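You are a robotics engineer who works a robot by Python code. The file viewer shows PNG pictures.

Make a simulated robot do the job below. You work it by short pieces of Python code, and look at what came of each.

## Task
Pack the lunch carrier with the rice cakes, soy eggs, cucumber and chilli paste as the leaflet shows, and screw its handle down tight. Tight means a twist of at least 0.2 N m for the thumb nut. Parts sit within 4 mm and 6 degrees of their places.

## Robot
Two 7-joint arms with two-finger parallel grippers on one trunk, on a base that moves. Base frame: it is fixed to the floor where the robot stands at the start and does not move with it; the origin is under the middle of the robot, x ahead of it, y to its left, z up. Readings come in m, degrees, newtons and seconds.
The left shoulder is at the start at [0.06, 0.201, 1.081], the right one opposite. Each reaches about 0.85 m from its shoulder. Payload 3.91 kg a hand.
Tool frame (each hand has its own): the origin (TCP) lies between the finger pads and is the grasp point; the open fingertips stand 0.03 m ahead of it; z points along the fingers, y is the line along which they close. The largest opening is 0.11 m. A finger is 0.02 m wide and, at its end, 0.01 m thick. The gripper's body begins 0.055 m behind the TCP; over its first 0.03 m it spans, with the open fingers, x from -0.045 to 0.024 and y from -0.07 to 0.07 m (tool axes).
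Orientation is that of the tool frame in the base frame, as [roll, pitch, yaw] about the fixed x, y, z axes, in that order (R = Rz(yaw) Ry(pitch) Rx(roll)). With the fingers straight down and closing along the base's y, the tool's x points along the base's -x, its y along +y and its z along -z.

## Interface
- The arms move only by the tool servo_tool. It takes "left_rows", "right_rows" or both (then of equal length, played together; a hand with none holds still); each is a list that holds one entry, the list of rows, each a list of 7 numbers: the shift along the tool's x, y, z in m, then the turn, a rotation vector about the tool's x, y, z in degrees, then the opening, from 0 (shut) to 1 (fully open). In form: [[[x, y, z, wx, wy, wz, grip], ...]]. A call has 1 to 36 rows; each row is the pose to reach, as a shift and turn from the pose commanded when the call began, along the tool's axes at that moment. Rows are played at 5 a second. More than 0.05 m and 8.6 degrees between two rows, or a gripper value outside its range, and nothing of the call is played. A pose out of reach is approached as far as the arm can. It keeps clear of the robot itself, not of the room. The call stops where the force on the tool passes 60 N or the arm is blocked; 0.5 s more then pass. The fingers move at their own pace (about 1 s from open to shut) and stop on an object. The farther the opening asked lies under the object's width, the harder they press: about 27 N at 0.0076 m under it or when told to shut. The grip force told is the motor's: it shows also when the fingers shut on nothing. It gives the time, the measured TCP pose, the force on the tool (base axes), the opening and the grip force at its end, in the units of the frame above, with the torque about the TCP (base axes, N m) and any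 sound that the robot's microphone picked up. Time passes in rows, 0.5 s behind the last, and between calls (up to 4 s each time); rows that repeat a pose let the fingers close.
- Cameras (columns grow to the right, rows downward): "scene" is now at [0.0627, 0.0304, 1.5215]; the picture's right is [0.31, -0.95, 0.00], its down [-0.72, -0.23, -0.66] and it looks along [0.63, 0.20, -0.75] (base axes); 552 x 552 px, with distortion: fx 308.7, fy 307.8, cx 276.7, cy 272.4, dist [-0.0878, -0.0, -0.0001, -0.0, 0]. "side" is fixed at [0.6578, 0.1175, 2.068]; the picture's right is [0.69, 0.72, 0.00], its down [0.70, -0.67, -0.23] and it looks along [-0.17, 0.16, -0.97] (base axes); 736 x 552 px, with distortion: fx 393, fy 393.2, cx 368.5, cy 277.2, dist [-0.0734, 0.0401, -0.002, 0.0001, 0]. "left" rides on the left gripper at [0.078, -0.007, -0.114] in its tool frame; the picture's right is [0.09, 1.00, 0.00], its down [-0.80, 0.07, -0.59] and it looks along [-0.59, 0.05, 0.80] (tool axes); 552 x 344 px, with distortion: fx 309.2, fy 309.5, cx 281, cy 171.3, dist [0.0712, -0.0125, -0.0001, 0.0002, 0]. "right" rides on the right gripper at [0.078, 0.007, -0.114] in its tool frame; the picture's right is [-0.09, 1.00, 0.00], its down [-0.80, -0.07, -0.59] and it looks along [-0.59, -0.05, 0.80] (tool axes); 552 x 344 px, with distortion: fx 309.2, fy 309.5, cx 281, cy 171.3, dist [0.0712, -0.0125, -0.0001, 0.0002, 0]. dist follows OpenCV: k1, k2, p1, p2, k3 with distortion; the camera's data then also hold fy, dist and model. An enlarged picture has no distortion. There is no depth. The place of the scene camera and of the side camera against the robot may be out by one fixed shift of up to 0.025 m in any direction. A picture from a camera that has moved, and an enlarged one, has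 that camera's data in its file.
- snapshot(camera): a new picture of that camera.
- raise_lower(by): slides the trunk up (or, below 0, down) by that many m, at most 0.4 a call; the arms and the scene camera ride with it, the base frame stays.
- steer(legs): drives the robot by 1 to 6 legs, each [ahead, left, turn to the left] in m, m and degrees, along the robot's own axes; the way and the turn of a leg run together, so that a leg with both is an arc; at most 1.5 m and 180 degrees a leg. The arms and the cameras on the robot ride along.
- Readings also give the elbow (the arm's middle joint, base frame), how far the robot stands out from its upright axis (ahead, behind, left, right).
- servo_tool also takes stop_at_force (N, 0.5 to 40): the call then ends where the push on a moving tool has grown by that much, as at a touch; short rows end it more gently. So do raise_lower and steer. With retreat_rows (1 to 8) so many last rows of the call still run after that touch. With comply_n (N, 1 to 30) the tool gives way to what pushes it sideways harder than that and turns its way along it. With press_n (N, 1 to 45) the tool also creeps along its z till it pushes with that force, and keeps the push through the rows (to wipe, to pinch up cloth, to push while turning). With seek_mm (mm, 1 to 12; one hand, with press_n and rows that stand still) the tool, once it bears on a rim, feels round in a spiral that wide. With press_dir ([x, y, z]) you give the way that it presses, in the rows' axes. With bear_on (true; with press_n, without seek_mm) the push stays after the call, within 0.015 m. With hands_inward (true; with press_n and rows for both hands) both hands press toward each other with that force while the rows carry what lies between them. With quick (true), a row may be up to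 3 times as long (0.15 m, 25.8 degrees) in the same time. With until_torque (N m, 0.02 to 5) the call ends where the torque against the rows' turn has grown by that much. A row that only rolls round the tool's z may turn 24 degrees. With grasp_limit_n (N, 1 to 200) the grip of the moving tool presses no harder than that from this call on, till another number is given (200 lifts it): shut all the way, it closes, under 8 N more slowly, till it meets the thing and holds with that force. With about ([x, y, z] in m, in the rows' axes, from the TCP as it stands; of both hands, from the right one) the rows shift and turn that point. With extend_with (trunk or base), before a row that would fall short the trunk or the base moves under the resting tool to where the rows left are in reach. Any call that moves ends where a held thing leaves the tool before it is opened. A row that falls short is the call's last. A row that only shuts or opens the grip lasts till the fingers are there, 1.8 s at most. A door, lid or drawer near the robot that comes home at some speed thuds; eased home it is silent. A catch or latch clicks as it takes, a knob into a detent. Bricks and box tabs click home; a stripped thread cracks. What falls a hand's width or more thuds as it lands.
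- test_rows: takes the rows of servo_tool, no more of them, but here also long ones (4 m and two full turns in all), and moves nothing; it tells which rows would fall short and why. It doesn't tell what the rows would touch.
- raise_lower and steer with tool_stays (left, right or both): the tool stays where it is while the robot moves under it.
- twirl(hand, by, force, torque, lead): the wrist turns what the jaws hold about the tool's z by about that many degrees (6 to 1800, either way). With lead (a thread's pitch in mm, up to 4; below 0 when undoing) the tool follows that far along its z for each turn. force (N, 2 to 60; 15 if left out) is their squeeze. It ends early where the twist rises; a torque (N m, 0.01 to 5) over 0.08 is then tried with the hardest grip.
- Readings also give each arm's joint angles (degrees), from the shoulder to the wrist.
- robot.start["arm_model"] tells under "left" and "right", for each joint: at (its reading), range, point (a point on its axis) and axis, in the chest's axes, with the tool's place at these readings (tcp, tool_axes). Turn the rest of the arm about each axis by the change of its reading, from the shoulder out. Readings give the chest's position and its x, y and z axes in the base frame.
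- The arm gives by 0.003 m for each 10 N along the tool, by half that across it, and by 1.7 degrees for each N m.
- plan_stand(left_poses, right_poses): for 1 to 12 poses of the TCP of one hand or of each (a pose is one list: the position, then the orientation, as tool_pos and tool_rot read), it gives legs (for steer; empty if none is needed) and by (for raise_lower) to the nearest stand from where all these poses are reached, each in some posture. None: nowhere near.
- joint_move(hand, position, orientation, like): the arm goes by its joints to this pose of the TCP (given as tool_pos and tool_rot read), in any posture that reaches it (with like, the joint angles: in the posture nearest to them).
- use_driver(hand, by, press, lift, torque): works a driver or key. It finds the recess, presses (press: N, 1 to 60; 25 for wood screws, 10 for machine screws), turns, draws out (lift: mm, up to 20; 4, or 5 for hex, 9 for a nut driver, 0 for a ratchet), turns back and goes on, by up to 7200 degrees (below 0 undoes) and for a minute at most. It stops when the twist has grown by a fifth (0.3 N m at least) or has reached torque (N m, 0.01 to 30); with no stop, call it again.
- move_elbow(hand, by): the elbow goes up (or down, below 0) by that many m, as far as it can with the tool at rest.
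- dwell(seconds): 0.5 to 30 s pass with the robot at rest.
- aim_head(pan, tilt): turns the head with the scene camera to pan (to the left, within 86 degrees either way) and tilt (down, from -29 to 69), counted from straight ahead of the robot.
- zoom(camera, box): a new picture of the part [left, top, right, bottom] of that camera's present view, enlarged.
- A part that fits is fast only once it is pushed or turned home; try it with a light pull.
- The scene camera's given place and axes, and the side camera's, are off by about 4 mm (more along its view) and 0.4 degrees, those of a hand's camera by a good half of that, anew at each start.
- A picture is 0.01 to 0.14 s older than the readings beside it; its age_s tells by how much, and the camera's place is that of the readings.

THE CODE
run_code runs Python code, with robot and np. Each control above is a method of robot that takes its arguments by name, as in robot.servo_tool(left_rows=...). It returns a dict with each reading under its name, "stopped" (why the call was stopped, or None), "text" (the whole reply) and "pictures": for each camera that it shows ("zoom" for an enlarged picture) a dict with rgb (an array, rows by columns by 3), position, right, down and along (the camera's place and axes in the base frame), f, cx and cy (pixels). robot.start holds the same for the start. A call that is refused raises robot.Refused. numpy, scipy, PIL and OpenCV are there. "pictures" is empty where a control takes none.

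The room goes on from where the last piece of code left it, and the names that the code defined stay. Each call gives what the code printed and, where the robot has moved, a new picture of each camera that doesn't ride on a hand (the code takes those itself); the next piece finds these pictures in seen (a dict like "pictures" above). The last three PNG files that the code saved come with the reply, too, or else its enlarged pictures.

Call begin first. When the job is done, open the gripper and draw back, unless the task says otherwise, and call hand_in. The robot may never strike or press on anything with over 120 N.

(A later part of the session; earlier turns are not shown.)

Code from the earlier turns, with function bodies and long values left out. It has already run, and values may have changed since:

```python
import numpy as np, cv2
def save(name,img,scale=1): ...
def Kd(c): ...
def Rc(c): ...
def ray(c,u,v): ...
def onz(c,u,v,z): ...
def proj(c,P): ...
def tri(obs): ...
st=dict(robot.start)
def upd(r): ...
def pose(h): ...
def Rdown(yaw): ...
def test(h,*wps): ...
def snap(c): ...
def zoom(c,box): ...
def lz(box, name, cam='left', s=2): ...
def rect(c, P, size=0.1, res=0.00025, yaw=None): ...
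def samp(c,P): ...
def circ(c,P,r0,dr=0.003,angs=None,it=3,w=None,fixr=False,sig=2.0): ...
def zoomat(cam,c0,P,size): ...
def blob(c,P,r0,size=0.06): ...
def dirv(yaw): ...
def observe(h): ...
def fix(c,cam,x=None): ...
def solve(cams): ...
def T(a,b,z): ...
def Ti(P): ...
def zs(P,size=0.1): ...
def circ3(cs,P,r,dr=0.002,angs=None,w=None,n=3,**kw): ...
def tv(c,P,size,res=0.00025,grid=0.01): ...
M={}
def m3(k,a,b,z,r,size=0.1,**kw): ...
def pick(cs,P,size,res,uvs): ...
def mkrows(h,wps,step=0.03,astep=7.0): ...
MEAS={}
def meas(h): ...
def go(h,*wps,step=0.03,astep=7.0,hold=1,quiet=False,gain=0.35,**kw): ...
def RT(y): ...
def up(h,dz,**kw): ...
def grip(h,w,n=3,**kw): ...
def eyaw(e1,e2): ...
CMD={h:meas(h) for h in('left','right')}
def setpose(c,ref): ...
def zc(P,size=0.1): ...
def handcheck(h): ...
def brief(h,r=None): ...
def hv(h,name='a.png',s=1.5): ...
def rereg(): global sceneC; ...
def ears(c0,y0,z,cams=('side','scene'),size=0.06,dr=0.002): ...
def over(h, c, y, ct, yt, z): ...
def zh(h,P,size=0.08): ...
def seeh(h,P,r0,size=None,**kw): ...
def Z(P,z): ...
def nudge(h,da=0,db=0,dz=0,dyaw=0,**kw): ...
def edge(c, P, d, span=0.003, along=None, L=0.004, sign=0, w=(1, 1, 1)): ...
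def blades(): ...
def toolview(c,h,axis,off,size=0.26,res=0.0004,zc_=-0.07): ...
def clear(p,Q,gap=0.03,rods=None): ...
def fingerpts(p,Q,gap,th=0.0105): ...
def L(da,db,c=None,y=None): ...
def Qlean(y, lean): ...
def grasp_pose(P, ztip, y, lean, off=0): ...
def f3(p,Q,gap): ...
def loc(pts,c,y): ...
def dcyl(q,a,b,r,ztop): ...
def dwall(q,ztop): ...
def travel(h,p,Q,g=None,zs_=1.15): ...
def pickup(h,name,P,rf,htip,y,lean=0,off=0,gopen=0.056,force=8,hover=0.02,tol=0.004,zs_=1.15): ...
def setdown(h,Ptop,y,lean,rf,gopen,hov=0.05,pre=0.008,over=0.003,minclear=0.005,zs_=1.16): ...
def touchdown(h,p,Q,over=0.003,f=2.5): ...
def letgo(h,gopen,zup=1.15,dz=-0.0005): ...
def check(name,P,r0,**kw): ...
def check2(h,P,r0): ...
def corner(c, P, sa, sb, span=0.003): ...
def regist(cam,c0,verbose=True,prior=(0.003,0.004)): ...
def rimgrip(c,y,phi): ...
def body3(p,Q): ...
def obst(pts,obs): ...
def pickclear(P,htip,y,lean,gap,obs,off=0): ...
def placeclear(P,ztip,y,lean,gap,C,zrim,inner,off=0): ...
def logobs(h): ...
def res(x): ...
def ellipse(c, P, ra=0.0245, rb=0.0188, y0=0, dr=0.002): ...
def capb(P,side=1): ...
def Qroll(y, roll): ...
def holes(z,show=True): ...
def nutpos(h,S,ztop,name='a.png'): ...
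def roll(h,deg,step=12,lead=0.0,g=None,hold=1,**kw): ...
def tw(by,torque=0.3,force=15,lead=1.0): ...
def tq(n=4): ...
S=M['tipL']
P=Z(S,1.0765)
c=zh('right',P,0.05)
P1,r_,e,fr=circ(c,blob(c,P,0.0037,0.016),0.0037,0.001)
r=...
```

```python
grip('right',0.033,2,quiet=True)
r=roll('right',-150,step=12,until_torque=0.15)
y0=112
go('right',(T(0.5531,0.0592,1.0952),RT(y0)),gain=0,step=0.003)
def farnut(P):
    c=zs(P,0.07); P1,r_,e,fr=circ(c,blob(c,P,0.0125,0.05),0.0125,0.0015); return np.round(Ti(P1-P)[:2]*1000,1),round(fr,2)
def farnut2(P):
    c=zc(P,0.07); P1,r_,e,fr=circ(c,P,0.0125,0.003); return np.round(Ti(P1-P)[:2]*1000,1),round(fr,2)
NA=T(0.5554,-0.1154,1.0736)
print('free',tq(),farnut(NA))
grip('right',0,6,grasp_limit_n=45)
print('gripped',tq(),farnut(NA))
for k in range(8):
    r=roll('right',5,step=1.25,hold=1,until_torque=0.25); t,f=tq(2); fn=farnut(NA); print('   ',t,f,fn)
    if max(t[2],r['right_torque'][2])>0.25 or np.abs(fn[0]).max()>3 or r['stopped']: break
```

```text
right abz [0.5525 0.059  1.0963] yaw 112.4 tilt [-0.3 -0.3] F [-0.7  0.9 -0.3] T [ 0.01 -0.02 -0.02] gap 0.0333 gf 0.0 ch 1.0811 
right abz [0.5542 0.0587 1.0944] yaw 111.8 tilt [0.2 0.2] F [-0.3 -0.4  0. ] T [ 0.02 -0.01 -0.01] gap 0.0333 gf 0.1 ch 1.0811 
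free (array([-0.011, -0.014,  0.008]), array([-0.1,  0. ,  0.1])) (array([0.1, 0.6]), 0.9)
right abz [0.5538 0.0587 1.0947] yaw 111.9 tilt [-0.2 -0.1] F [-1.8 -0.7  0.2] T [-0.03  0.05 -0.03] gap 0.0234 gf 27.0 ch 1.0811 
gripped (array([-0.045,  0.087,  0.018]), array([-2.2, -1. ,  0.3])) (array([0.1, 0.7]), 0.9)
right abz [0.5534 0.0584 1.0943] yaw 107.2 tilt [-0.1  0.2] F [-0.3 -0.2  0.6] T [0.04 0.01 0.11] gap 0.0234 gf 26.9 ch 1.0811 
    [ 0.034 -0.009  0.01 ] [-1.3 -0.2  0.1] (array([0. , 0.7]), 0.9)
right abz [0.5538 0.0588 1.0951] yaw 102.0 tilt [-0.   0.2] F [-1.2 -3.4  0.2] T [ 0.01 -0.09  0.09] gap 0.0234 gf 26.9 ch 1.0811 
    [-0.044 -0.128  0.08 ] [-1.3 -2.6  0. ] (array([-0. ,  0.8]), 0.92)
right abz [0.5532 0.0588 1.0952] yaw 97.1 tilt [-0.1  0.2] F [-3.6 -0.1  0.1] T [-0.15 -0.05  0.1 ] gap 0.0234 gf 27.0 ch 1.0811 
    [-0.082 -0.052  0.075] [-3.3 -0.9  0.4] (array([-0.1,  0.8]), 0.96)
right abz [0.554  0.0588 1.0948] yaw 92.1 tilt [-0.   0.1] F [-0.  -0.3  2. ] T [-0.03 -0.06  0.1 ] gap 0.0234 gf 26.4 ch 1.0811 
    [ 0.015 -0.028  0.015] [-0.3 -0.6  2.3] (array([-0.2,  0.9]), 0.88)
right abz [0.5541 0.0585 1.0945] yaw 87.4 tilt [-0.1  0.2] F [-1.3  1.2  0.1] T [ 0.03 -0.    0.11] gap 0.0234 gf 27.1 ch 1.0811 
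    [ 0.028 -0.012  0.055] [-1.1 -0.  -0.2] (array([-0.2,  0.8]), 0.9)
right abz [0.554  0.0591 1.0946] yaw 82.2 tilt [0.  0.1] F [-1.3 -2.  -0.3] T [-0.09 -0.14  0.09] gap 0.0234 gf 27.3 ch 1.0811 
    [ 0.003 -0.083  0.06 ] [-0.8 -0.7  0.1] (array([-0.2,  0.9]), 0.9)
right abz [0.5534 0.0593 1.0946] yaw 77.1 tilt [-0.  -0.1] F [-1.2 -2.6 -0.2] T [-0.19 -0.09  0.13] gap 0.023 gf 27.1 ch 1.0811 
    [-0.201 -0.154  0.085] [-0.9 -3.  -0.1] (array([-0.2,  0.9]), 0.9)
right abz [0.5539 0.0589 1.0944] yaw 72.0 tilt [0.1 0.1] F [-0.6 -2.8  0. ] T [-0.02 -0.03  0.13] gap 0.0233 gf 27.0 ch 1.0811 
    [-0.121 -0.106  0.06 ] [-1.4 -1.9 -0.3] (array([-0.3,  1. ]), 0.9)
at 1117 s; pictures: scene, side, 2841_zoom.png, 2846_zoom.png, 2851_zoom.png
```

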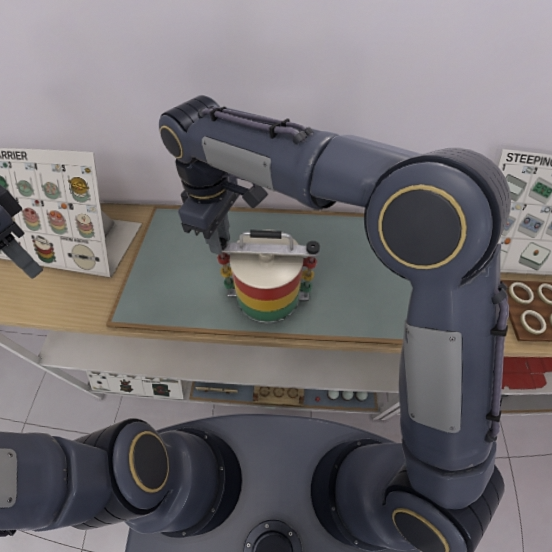

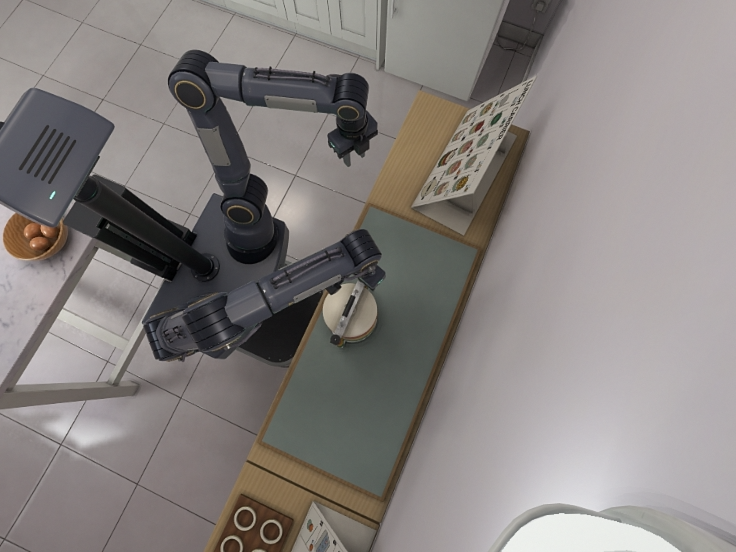

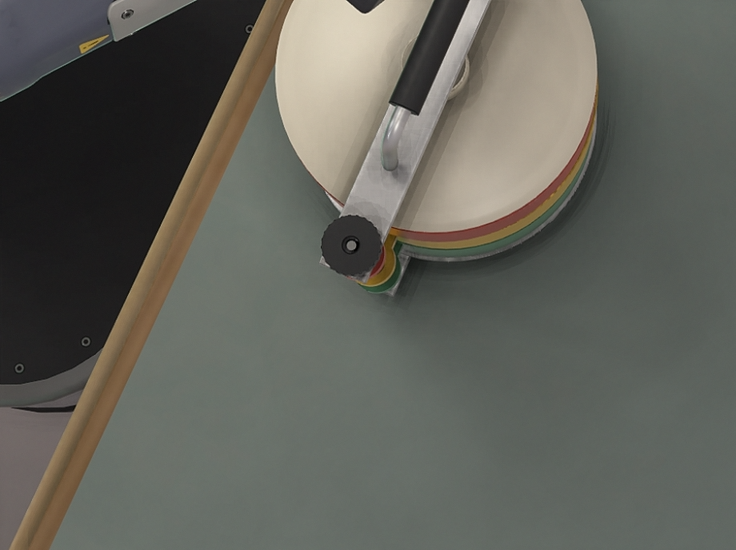

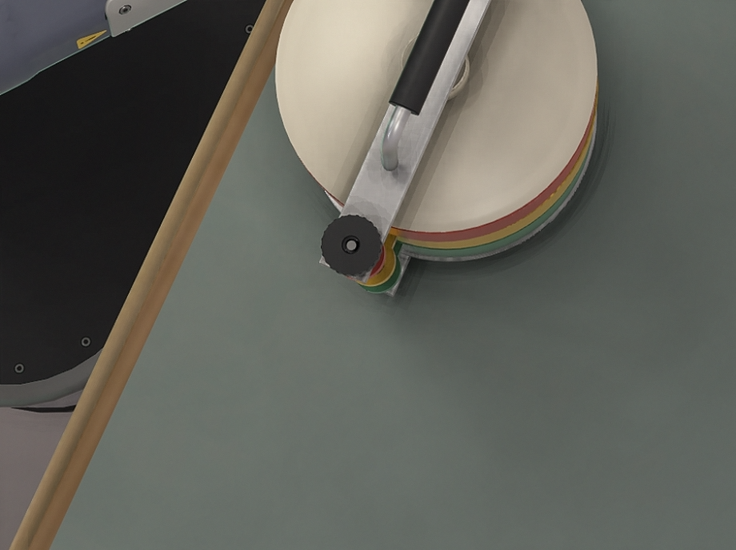

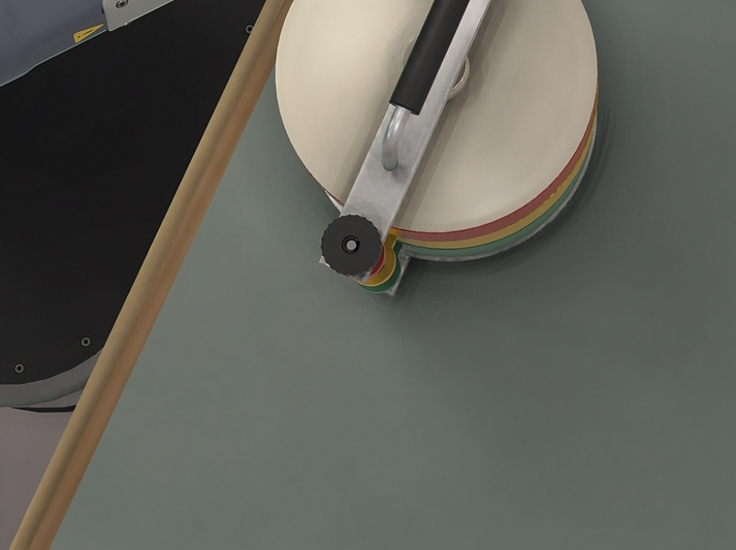

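```python
def nutpic():
    r=robot.zoom(camera='right',box=[235,185,335,255]); return r['pictures']['zoom']['rgb']
pics=[nutpic()]
for k in range(4):
    r=roll('right',20,step=2.5,hold=0,until_torque=0.25); fn=farnut(NA); print('   ',r['right_torque'],fn)
    pics.append(nutpic())
    if r['right_torque'][2]>0.28 or np.abs(fn[0]).max()>3 or r['stopped']: break
save('a.png',np.hstack([pics[0],pics[-1]]))
```

```text
right abz [0.5541 0.0594 1.0943] yaw 52.2 tilt [0.  0.2] F [-0.6 -0.3  1.5] T [-0.04 -0.01  0.23] gap 0.0233 gf 27.2 ch 1.0812 
    [-0.03, -0.02, 0.23] (array([-0.3,  1. ]), 0.92)
right abz [0.5531 0.0587 1.0948] yaw 32.4 tilt [0.  0.1] F [-0.1  0.4 -0.2] T [-0.22 -0.03  0.21] gap 0.0233 gf 26.6 ch 1.0811 
    [-0.19, -0.11, 0.21] (array([-0.4,  1. ]), 0.91)
right abz [0.5537 0.059  1.0947] yaw 12.2 tilt [-0.   0.2] F [-0.8  1.7  0. ] T [-0.02  0.02  0.27] gap 0.0234 gf 27.4 ch 1.0811 
    [-0.03, 0.01, 0.27] (array([-0.4,  1. ]), 0.93)
right abz [0.5542 0.059  1.0942] yaw -7.5 tilt [0.1 0.5] F [-0.8 -0.8  0.3] T [ 0.06 -0.03  0.32] gap 0.0234 gf 26.9 ch 1.0811 
    [0.07, 0.0, 0.32] (array([-0.5,  1. ]), 0.96)
at 1125 s; pictures: scene, side, a.png
```

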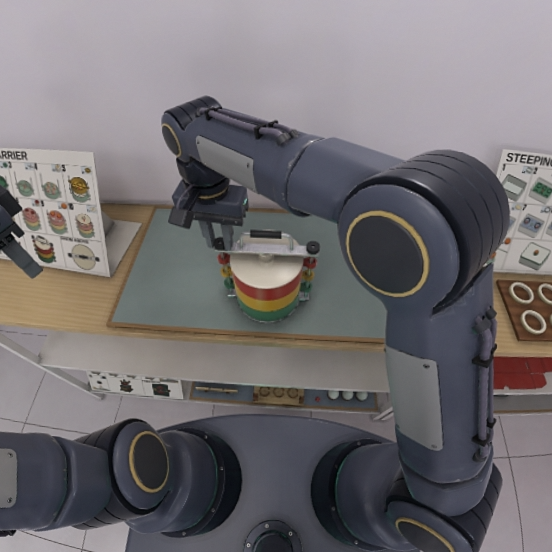

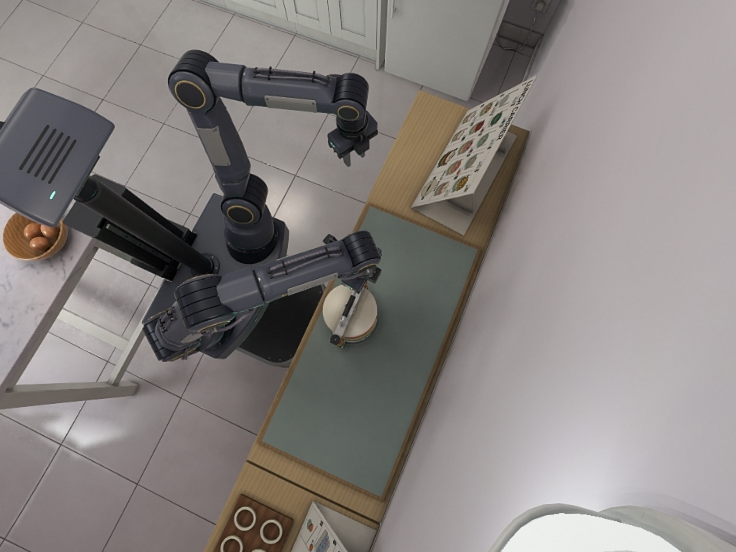

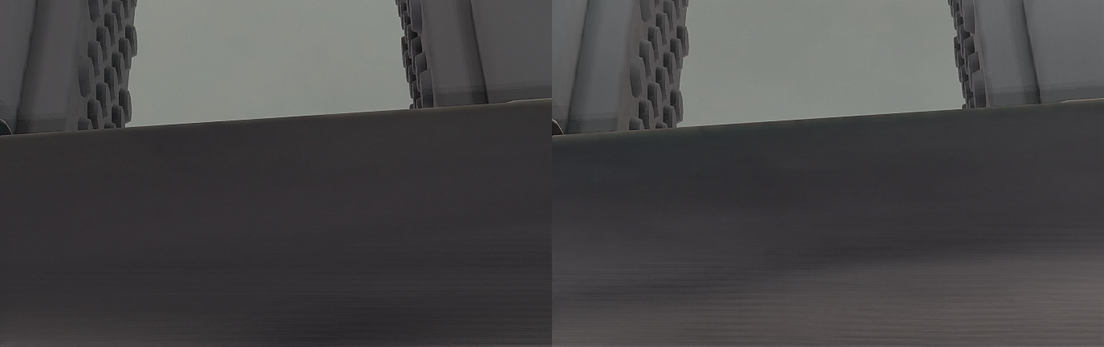

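```python
for k in range(2):
    r=roll('right',5,step=2.5,hold=0,until_torque=0.3); print('   ',r['right_torque'],farnut(NA), r.get('heard'))
    if r['right_torque'][2]>0.35: break
grip('right',0.033,4)
r=go('right',(CMD['right'][0]+[0,0,0.05],),step=0.005,hold=0,stop_at_force=4,gain=0)
assert not r['stopped']
go('right',(Z(CMD['right'][0],1.18),),step=0.02)
go('right',(T(0.53,-0.22,1.18),RT(60)),step=0.025,astep=6.5)
rereg()
NA=check('nutA top',NA,0.0125); NB=check('nutB top',Z(M['tipL'],1.0732),0.0125)
```

```text
right abz [0.554  0.0593 1.0944] yaw -12.6 tilt [0.1 0.6] F [-1.  -0.3 -1. ] T [ 0.05 -0.05  0.3 ] gap 0.0234 gf 26.9 ch 1.0811 
    [0.07, -0.03, 0.3] (array([-0.5,  1. ]), 0.92) None
right abz [0.5547 0.0599 1.0946] yaw -17.2 tilt [0.2 0.6] F [-0.5 -1.1  0. ] T [ 0.02 -0.06  0.37] gap 0.0235 gf 26.8 ch 1.0811 
    [0.04, -0.05, 0.37] (array([-0.6,  1. ]), 0.93) None
right abz [0.5547 0.0604 1.0948] yaw -18.0 tilt [0.  0.4] F [-0.1 -0.3 -0.1] T [-0.02  0.01  0.  ] gap 0.0334 gf 0.1 ch 1.0811 
right abz [0.5552 0.0595 1.1463] yaw -17.9 tilt [0.2 0.5] F [ 0.1 -0.   0.4] T [-0.01  0.    0.03] gap 0.0334 gf 0.1 ch 1.0811 
right abz [0.5542 0.0594 1.1801] yaw -18.0 tilt [0.  0.4] F [ 0.6 -0.5  0.2] T [ 0.02  0.02 -0.02] gap 0.0334 gf 0.1 ch 1.0811 
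right abz [ 0.5288 -0.2184  1.1816] yaw 59.8 tilt [-0.1 -0.2] F [0.  0.1 0.8] T [ 0.03 -0.03  0.03] gap 0.0334 gf 0.1 ch 1.0821 
reg 4 shift [-1.   0.8 -0.9] rms 0.03
nutA top [ 0.5548 -0.1145  1.0733] err mm [-0.6  0.9 -0.3] [(0.0129, 0.92), (0.0125, 0.92)] 0.04
nutB top [0.5544 0.0593 1.0732] err mm [1.5 0.6 0. ] [(0.0134, 0.73), (0.0125, 0.9)] 0.49
at 1134 s; pictures: scene, side, 2890_zoom.png, 2891_zoom.png, 2892_zoom.png
```

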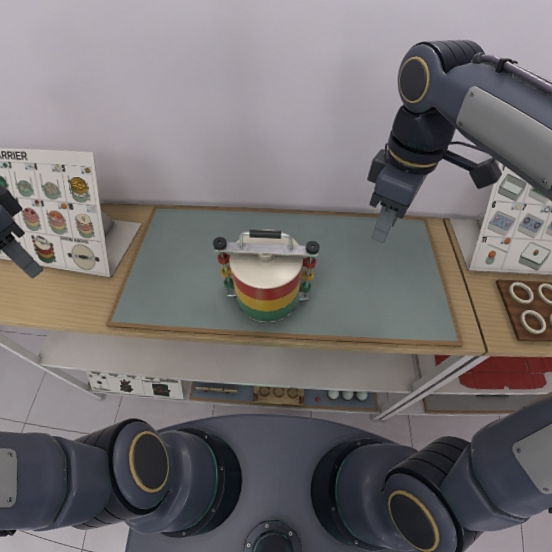

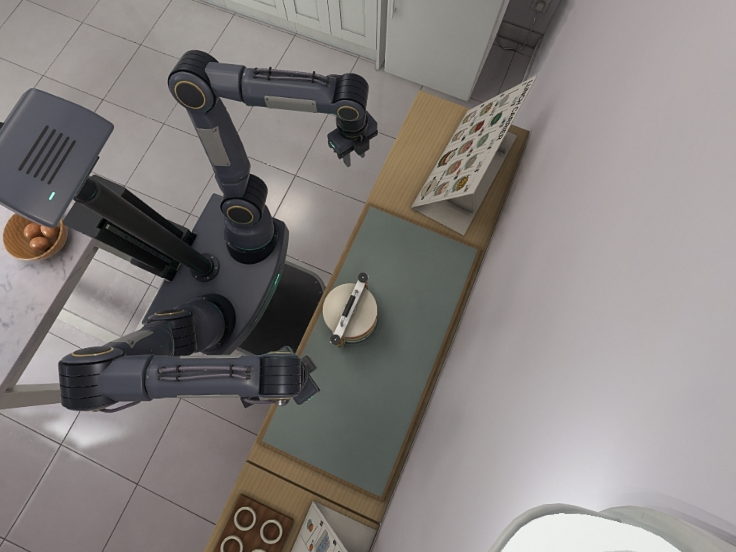

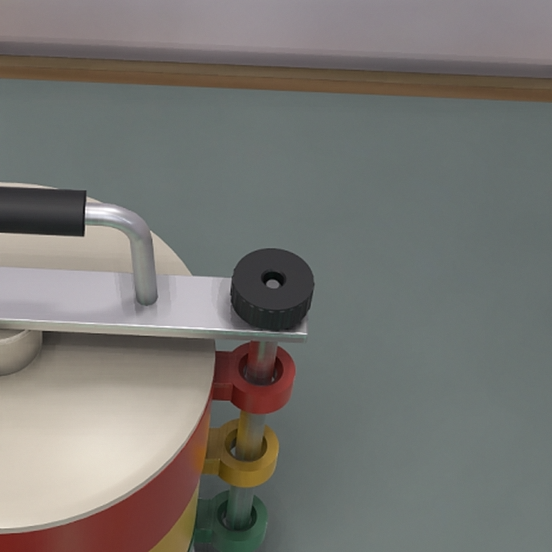

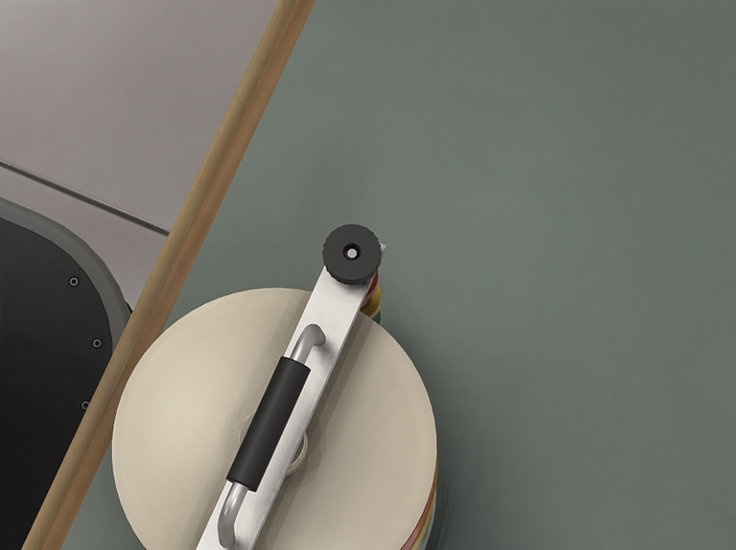

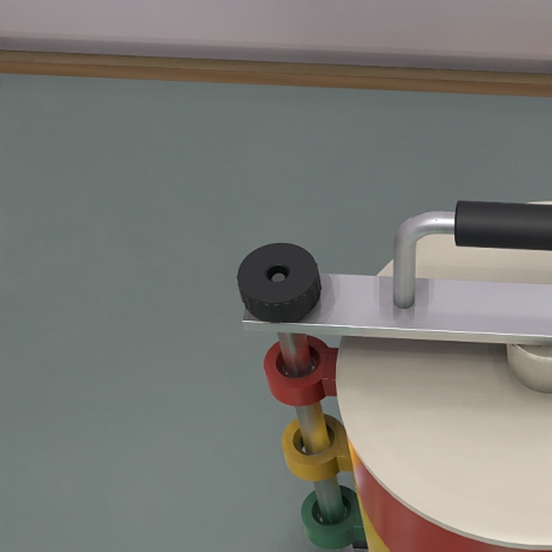

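```python
go('right',(Z(NA,1.18),RT(105)),step=0.02,astep=6.5,hold=2)
r=go('right',(Z(NA,1.112),RT(105)),step=0.008,stop_at_force=4,hold=2); assert not r['stopped']
r=go('right',(Z(NA,1.0952),RT(105)),step=0.003,stop_at_force=3,hold=2); assert not r['stopped']
c=zh('right',NA,0.05); P1,r_,e,fr=circ(c,blob(c,NA,0.0125,0.04),0.0125,0.001); print('nut vs TCP',Ti(P1-MEAS['right'][0]),r_,fr)
print('free',tq(2),farnut(NB))
grip('right',0,6,grasp_limit_n=45)
print('gripped',tq(2),farnut(NB))
for k in range(4):
    r=roll('right',20,step=2.5,hold=0,until_torque=0.28); fn=farnut(NB); print('   ',r['right_torque'],fn,r.get('heard'))
    if r['right_torque'][2]>0.28 or np.abs(fn[0]).max()>3 or r['stopped']: break
hv('right')
```

```text
right abz [ 0.5531 -0.1131  1.1815] yaw 104.6 tilt [ 0.3 -0.2] F [0.2 0.6 0.2] T [-0.02 -0.02  0.  ] gap 0.0334 gf 0.0 ch 1.0821 
right abz [ 0.5544 -0.1137  1.1123] yaw 104.7 tilt [-0. -0.] F [-0.1  0.2  0.1] T [-0.02  0.03 -0.02] gap 0.0334 gf 0.1 ch 1.0821 
right abz [ 0.5547 -0.114   1.0951] yaw 105.3 tilt [-0.3 -0.1] F [-0.2  0.4  0. ] T [-0.01 -0.02  0.  ] gap 0.0334 gf 0.1 ch 1.0821 
nut vs TCP [ 0.0015 -0.0002 -0.0218] 0.012673707167832629 0.9333333333333333
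free (array([-0.007,  0.009,  0.01 ]), array([0.3, 0.1, 0.1])) (array([ 0.1, -0.6]), 0.82)
right abz [ 0.5545 -0.1132  1.0949] yaw 105.3 tilt [-0.3 -0.1] F [1.8 0.8 1.4] T [ 0.01 -0.   -0.04] gap 0.0241 gf 27.1 ch 1.0820 
gripped (array([ 0.01 , -0.015, -0.04 ]), array([2.6, 1.2, 1.6])) (array([ 0.2, -0.7]), 0.78)
right abz [ 0.5543 -0.1135  1.0951] yaw 85.8 tilt [-0.1 -0.1] F [2.4 1.  1.7] T [-0.02 -0.02  0.16] gap 0.0241 gf 26.9 ch 1.0820 
    [-0.01, -0.03, 0.16] (array([ 0.3, -0.8]), 0.73) None
right abz [ 0.5549 -0.1143  1.0945] yaw 65.4 tilt [-0.1  0. ] F [1.8 0.7 2. ] T [ 0.01 -0.11  0.14] gap 0.0241 gf 26.9 ch 1.0816 
    [0.05, -0.1, 0.14] (array([ 0.4, -0.8]), 0.71) None
right abz [ 0.5548 -0.1141  1.0952] yaw 45.7 tilt [ 0.1 -0.1] F [ 1.5 -1.1  1.9] T [ 0.02 -0.05  0.06] gap 0.0235 gf 27.2 ch 1.0816 
    [0.04, -0.04, 0.06] (array([ 0.4, -0.8]), 0.73) None
right abz [ 0.5538 -0.1145  1.0955] yaw 25.7 tilt [-0.3 -0. ] F [-1.7  0.6  2.8] T [ 0.02 -0.01  0.22] gap 0.023 gf 27.1 ch 1.0817 
    [0.02, 0.0, 0.22] (array([-0. ,  0.2]), 0.81) None
at 1154 s; pictures: scene, side, a.png
```

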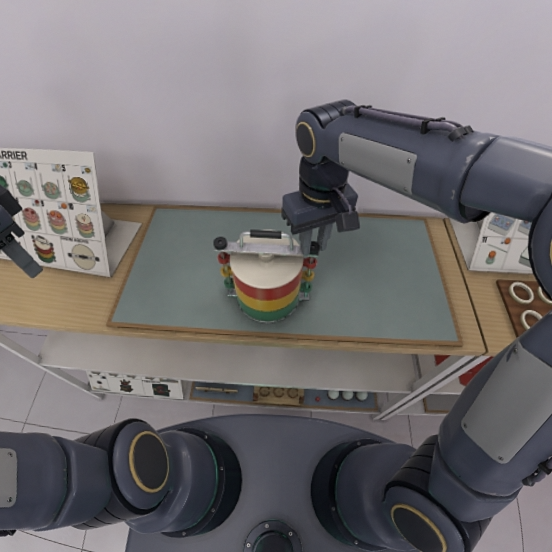

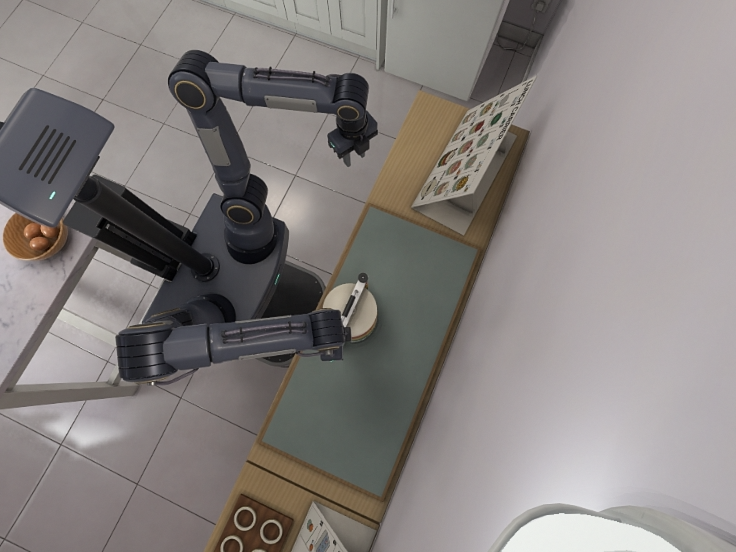

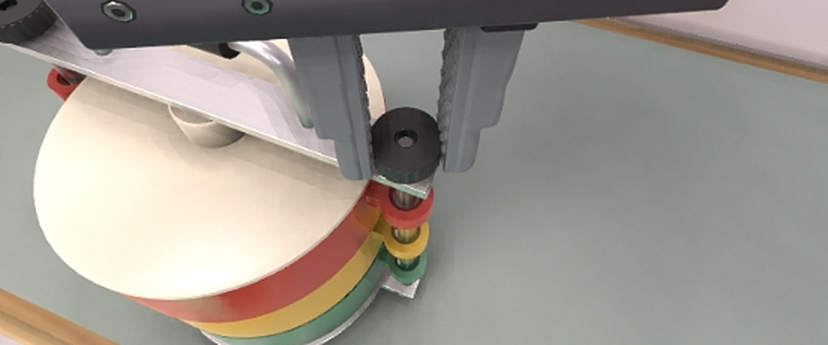

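```python
def nutpic():
    r=robot.zoom(camera='right',box=[245,90,315,150]); return r['pictures']['zoom']['rgb']
pics=[nutpic()]; hi=0
for k in range(6):
    r=roll('right',10,step=2.5,hold=0,until_torque=0.35); fn=farnut(NB); print('   ',r['right_torque'],fn,r.get('heard'))
    pics.append(nutpic())
    hi+= r['right_torque'][2]>=0.30
    if hi>=2 or r['right_torque'][2]>0.35 or np.abs(fn[0]).max()>3 or r['stopped']: break
save('a.png',np.hstack([pics[0],pics[len(pics)//2],pics[-1]]))
```

```text
right abz [ 0.5542 -0.1145  1.095 ] yaw 15.6 tilt [-0.4 -0. ] F [-0.8  1.7 -0.7] T [ 0.02 -0.05  0.15] gap 0.023 gf 26.7 ch 1.0816 
    [0.04, -0.04, 0.15] (array([ 0.6, -0.7]), 0.77) None
right abz [ 0.5537 -0.1147  1.0956] yaw 6.1 tilt [-0.3 -0. ] F [-1.2 -1.8  0.5] T [ 0.06 -0.01  0.29] gap 0.023 gf 26.8 ch 1.0817 
    [0.06, 0.01, 0.29] (array([ 0.6, -0.7]), 0.78) None
right abz [ 0.5547 -0.1139  1.0955] yaw -4.1 tilt [-0.5  0.2] F [ 0.3 -0.7  2.4] T [0.13 0.02 0.25] gap 0.023 gf 26.5 ch 1.0816 
    [0.11, 0.07, 0.25] (array([ 0.6, -0.7]), 0.77) None
right abz [ 0.554  -0.114   1.0951] yaw -14.2 tilt [-0.2  0.4] F [-1.6  0.3  0.2] T [ 0.12 -0.05  0.1 ] gap 0.023 gf 27.4 ch 1.0816 
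    [0.13, 0.0, 0.1] (array([ 0.5, -0.6]), 0.86) None
right abz [ 0.5538 -0.1142  1.0952] yaw -24.1 tilt [-0.2  0.3] F [-1.4  1.  -0.6] T [ 0.06 -0.06  0.37] gap 0.023 gf 27.0 ch 1.0816 
    [0.08, -0.03, 0.37] (array([ 0.7, -0.7]), 0.77) None
at 1161 s; pictures: scene, side, a.png
```

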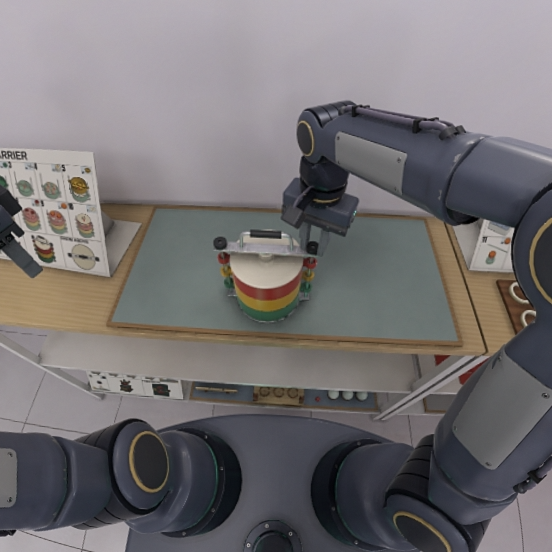

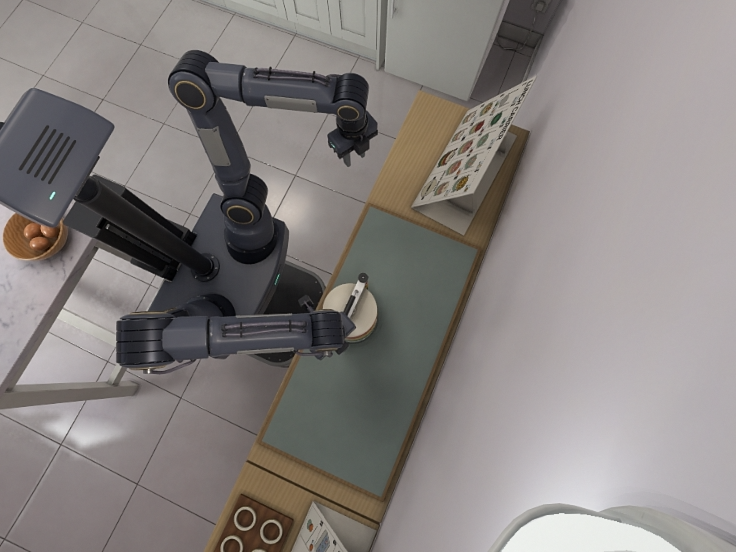

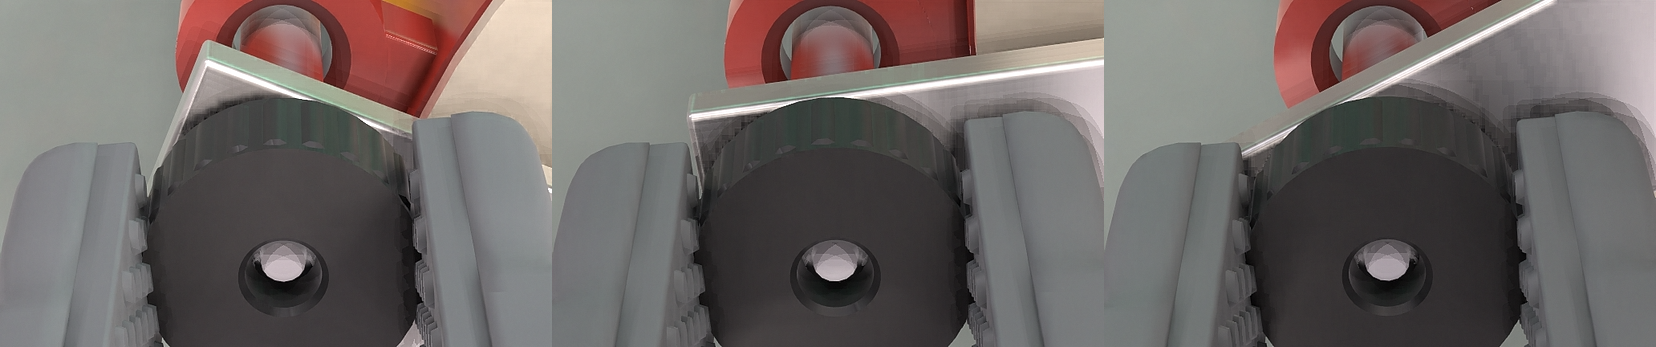

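```python
for k in range(3):
    r=roll('right',1.2,step=0.6,hold=0); a=r['right_torque'][2]; r2=upd(robot.dwell(seconds=0.5)); print('   ',a,r2['right_torque'][2],r.get('heard'))
print(farnut(NB))
```

```text
right abz [ 0.5541 -0.1148  1.0956] yaw -25.4 tilt [-0.2  0.3] F [-2.5  0.8 -0.4] T [ 0.02 -0.05  0.34] gap 0.023 gf 27.2 ch 1.0816 
    0.34 0.18 None
right abz [ 0.554  -0.1151  1.0951] yaw -26.3 tilt [0.1 0.2] F [-1.9  0.3 -0.6] T [ 0.22 -0.04  0.29] gap 0.023 gf 26.7 ch 1.0816 
    0.29 0.22 None
right abz [ 0.5532 -0.115   1.0952] yaw -28.0 tilt [0.1 0.2] F [-1.9 -0.1  0. ] T [0.   0.   0.37] gap 0.023 gf 26.9 ch 1.0816 
    0.37 0.14 None
(array([ 0.9, -0.7]), 0.69)
at 1164 s; pictures: scene, side, 2955_zoom.png
```

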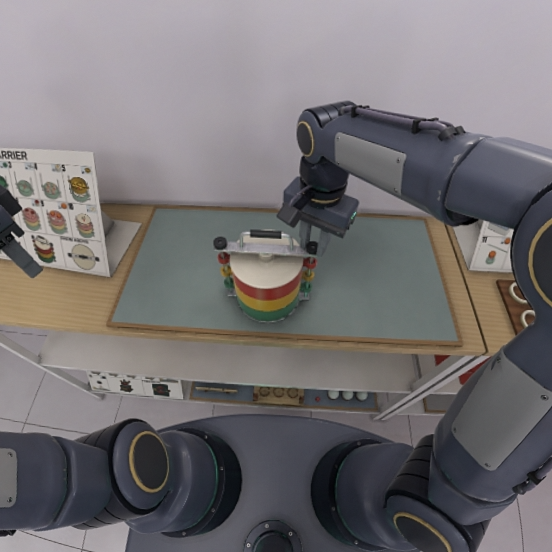

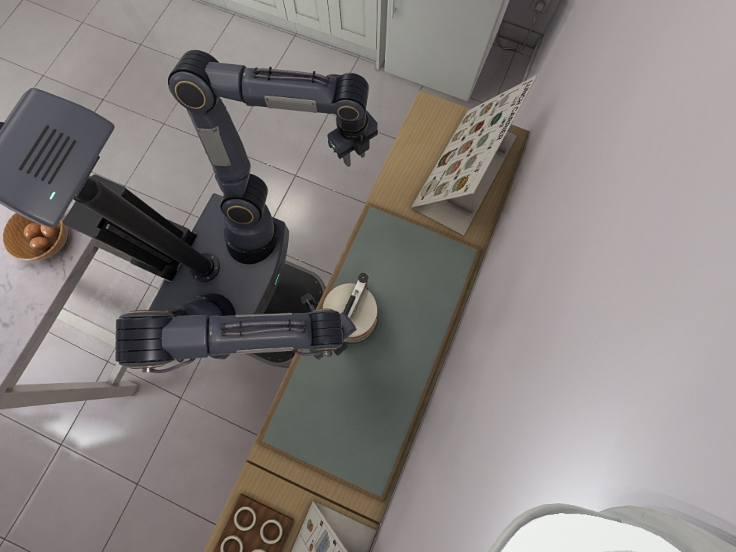

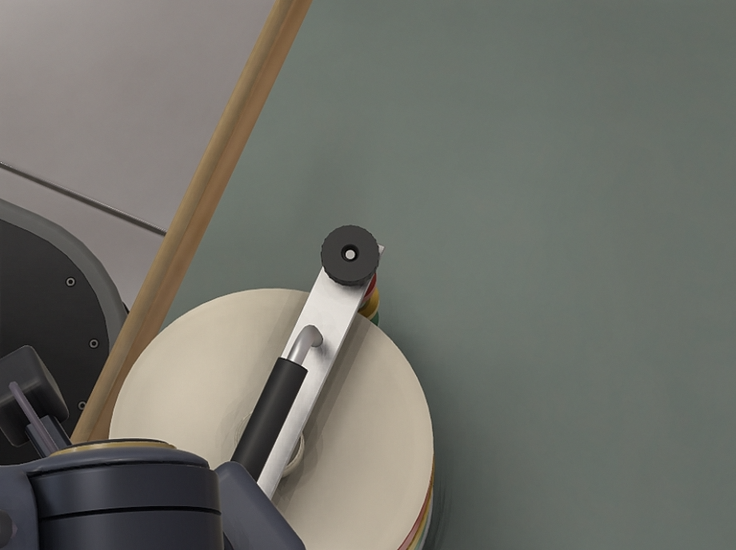

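```python
grip('right',0.033,4)
r=go('right',(CMD['right'][0]+[0,0,0.05],),step=0.005,hold=0,stop_at_force=4,gain=0)
assert not r['stopped']
go('right',(Z(CMD['right'][0],1.18),),step=0.02)
NB=T(0.5549,0.0590,1.0732)
go('right',(Z(NB,1.18),RT(95)),step=0.02,astep=6.5,hold=2)
r=go('right',(Z(NB,1.112),RT(95)),step=0.008,stop_at_force=4,hold=2); assert not r['stopped']
c=zh('right',NB,0.05); P1,r_,e,fr=circ(c,blob(c,NB,0.0125,0.04),0.0125,0.001); print('nut vs TCP',Ti(P1-MEAS['right'][0]),r_,fr)
assert np.linalg.norm((P1-MEAS['right'][0])[:2])<0.003
r=go('right',(Z(NB,1.0952),RT(95)),step=0.003,stop_at_force=3,hold=2); assert not r['stopped']
grip('right',0,6,grasp_limit_n=45)
print('gripped',tq(2),farnut(NA))
for k in range(3):
    r=roll('right',1.5,step=0.75,hold=0); print('   ',r['right_torque'][2],r.get('heard'))
print(farnut(NA))
```

```text
right abz [ 0.5536 -0.115   1.0966] yaw -28.3 tilt [-0.1  0.3] F [-0.4  0.1 -0.4] T [ 0.02 -0.02 -0.02] gap 0.0333 gf 0.1 ch 1.0816 
right abz [ 0.5542 -0.1147  1.1458] yaw -28.3 tilt [0.  0.2] F [-0.3 -0.3 -0.6] T [ 0.03 -0.05  0.01] gap 0.0333 gf 0.0 ch 1.0816 
right abz [ 0.5552 -0.1152  1.1804] yaw -28.3 tilt [-0.1  0.3] F [-0.6  1.  -0.2] T [-0.01 -0.02  0.01] gap 0.0333 gf 0.0 ch 1.0816 
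right abz [0.5557 0.0597 1.1804] yaw 94.9 tilt [-0.1 -0.4] F [-0.1 -0.2  0. ] T [-0.03  0.02  0.  ] gap 0.0333 gf 0.2 ch 1.0818 
right abz [0.5557 0.0598 1.1123] yaw 94.9 tilt [-0.1  0.2] F [ 0.5  0.2 -0.5] T [-0.03  0.01  0.  ] gap 0.0333 gf 0.0 ch 1.0818 
nut vs TCP [-0.0011 -0.0003 -0.0391] 0.012671593553724426 0.9222222222222223
right abz [0.5552 0.0594 1.0945] yaw 94.9 tilt [-0.2  0.2] F [-0.3 -0.2  0.2] T [0.   0.01 0.  ] gap 0.0333 gf 0.2 ch 1.0818 
right abz [0.5552 0.0594 1.0948] yaw 94.9 tilt [-0.2  0.1] F [-0.8 -0.2  0.1] T [-0.01 -0.02  0.03] gap 0.0229 gf 27.0 ch 1.0818 
gripped (array([-0.02 ,  0.03 ,  0.005]), array([-1.3, -0.3, -0.1])) (array([-0.8, -0.1]), 0.96)
right abz [0.5557 0.0597 1.095 ] yaw 94.0 tilt [-0.1  0.1] F [-0.4  0.1  0.3] T [0.02 0.24 0.21] gap 0.0229 gf 26.9 ch 1.0818 
    0.21 None
right abz [0.5554 0.059  1.0951] yaw 93.0 tilt [-0.2 -0.1] F [-0.5 -0.1 -0.2] T [ 0.03 -0.02  0.36] gap 0.0229 gf 27.1 ch 1.0818 
    0.36 None
right abz [0.5555 0.0594 1.0951] yaw 91.4 tilt [-0. -0.] F [ 0.3 -0.7 -0.5] T [0.02 0.19 0.3 ] gap 0.0232 gf 26.6 ch 1.0818 
    0.3 None
(array([-0.8, -0.1]), 0.92)
at 1183 s; pictures: scene, side, 2968_zoom.png, 2975_zoom.png, 2982_zoom.png
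```

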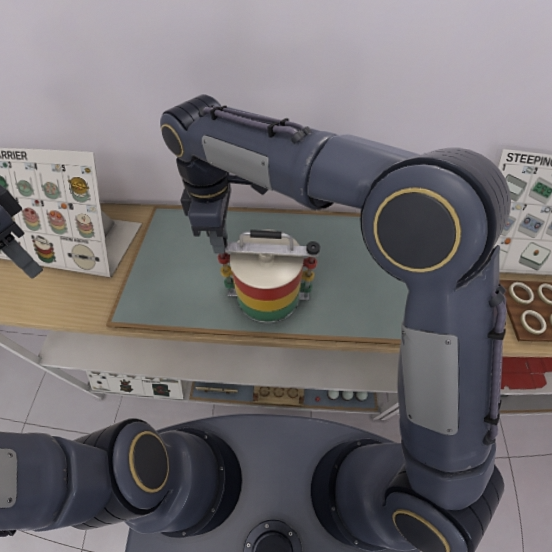

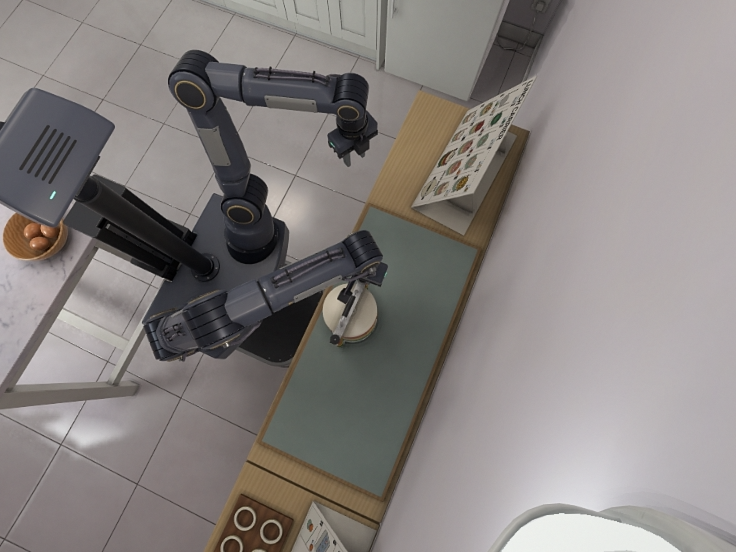

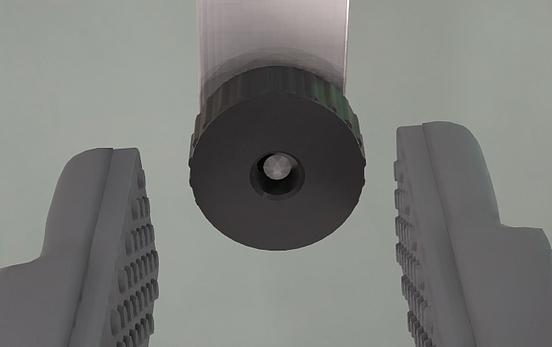

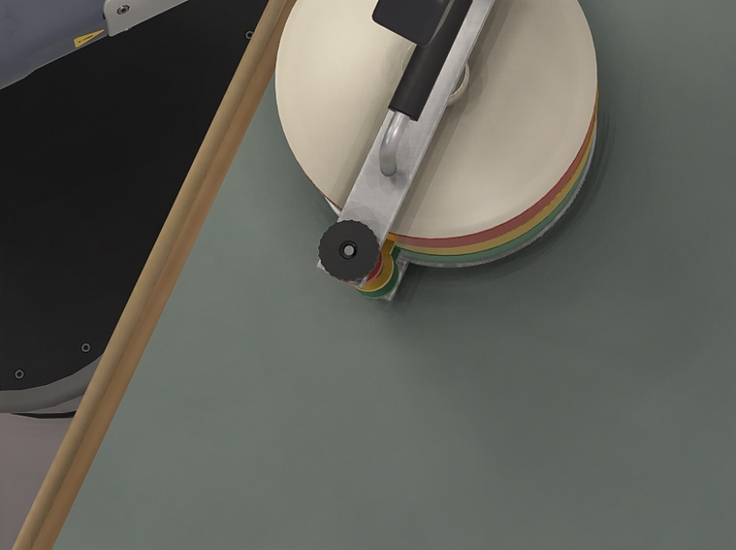

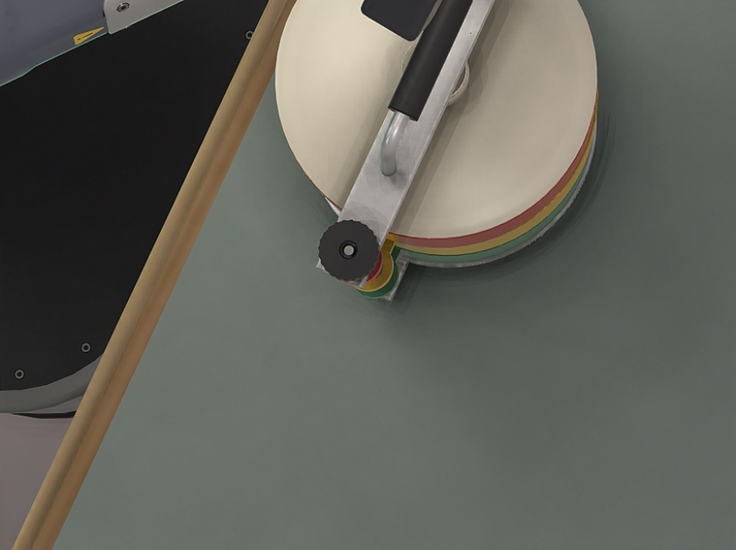

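```python
grip('right',0.034,4)
r=go('right',(CMD['right'][0]+[0,0,0.05],),step=0.005,hold=0,stop_at_force=4,gain=0)
assert not r['stopped']
go('right',(Z(CMD['right'][0],1.19),),step=0.02)
print(test('right',(T(0.52,-0.15,1.19),RT(45)),(T(0.43,-0.32,1.19),RT(15))))
go('right',(T(0.52,-0.15,1.19),RT(45)),(T(0.43,-0.32,1.19),RT(15)),step=0.022,astep=6.5)
grip('right',0.11,5); CMD['left']=meas('left'); grip('left',0.11,5)
r=upd(robot.dwell(seconds=2)); print(r.get('heard'))
rereg()
NA=check('nutA top',T(0.554,-0.1146,1.0733),0.0125); NB=check('nutB top',T(0.5553,0.059,1.0733),0.0125)
C=(NA+NB)/2
P,q,e=circ3([zs(Z(C,1.0357),0.18),zc(Z(C,1.0357),0.18)],Z(C,1.0357),0.072,dr=0.003); print('lid',Ti(P),q,e,'rod middle',Ti(C))
a=robot.zoom(camera='scene',box=[200,215,335,335])['pictures']['zoom']['rgb']
b=robot.zoom(camera='side',box=[295,262,405,355])['pictures']['zoom']['rgb']
c=robot.zoom(camera='scene',box=[0,150,125,280])['pictures']['zoom']['rgb']
save('a.png',a,1.6); save('b.png',b,1.2); save('c.png',c,1.6)
```

```text
right abz [0.5556 0.059  1.0952] yaw 90.3 tilt [-0.1 -0.1] F [ 0.1 -0.1 -0.1] T [-0.01  0.01 -0.01] gap 0.0343 gf 0.0 ch 1.0818 
right abz [0.5554 0.0597 1.1447] yaw 90.3 tilt [-0.1 -0.1] F [-0.8 -0.  -0.6] T [-0.01 -0.01  0.  ] gap 0.0343 gf 0.1 ch 1.0818 
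right abz [0.5557 0.0609 1.1886] yaw 90.3 tilt [-0.1 -0.1] F [-0.2 -0.4  0.4] T [-0.01  0.    0.  ] gap 0.0343 gf 0.0 ch 1.0818 
every row is in reach
right abz [ 0.4284 -0.3212  1.1899] yaw 14.9 tilt [-0.1  0.2] F [-0.2  0.3 -0.2] T [ 0.04 -0.03 -0.02] gap 0.0343 gf 0.0 ch 1.0827 
right abz [ 0.4287 -0.3205  1.1899] yaw 15.0 tilt [0.  0.2] F [-0.  -0.  -0.1] T [ 0.01 -0.   -0.01] gap 0.11 gf 0.0 ch 1.0827 
left abz [0.4198 0.319  1.1906] yaw -30.1 tilt [-0.3 -0.2] F [-0.1 -0.1 -0.1] T [-0.   -0.01  0.02] gap 0.1102 gf 0.0 ch 1.0827 
None
reg 4 shift [-0.   0.7 -0.1] rms 0.05
nutA top [ 0.554  -0.1145  1.0731] err mm [-0.   0.1 -0.2] [(0.0129, 0.94), (0.0125, 0.9)] 0.08
nutB top [0.5553 0.0592 1.073 ] err mm [-0.   0.2 -0.3] [(0.0133, 0.83), (0.0125, 0.84)] 0.62
lid [ 0.5532 -0.027   1.0335] [(np.float64(0.0721), 0.92), (np.float64(0.0723), 0.67)] 0.01 rod middle [ 0.5546 -0.0276  1.073 ]
at 1200 s; pictures: scene, side, a.png, b.png, c.png
```

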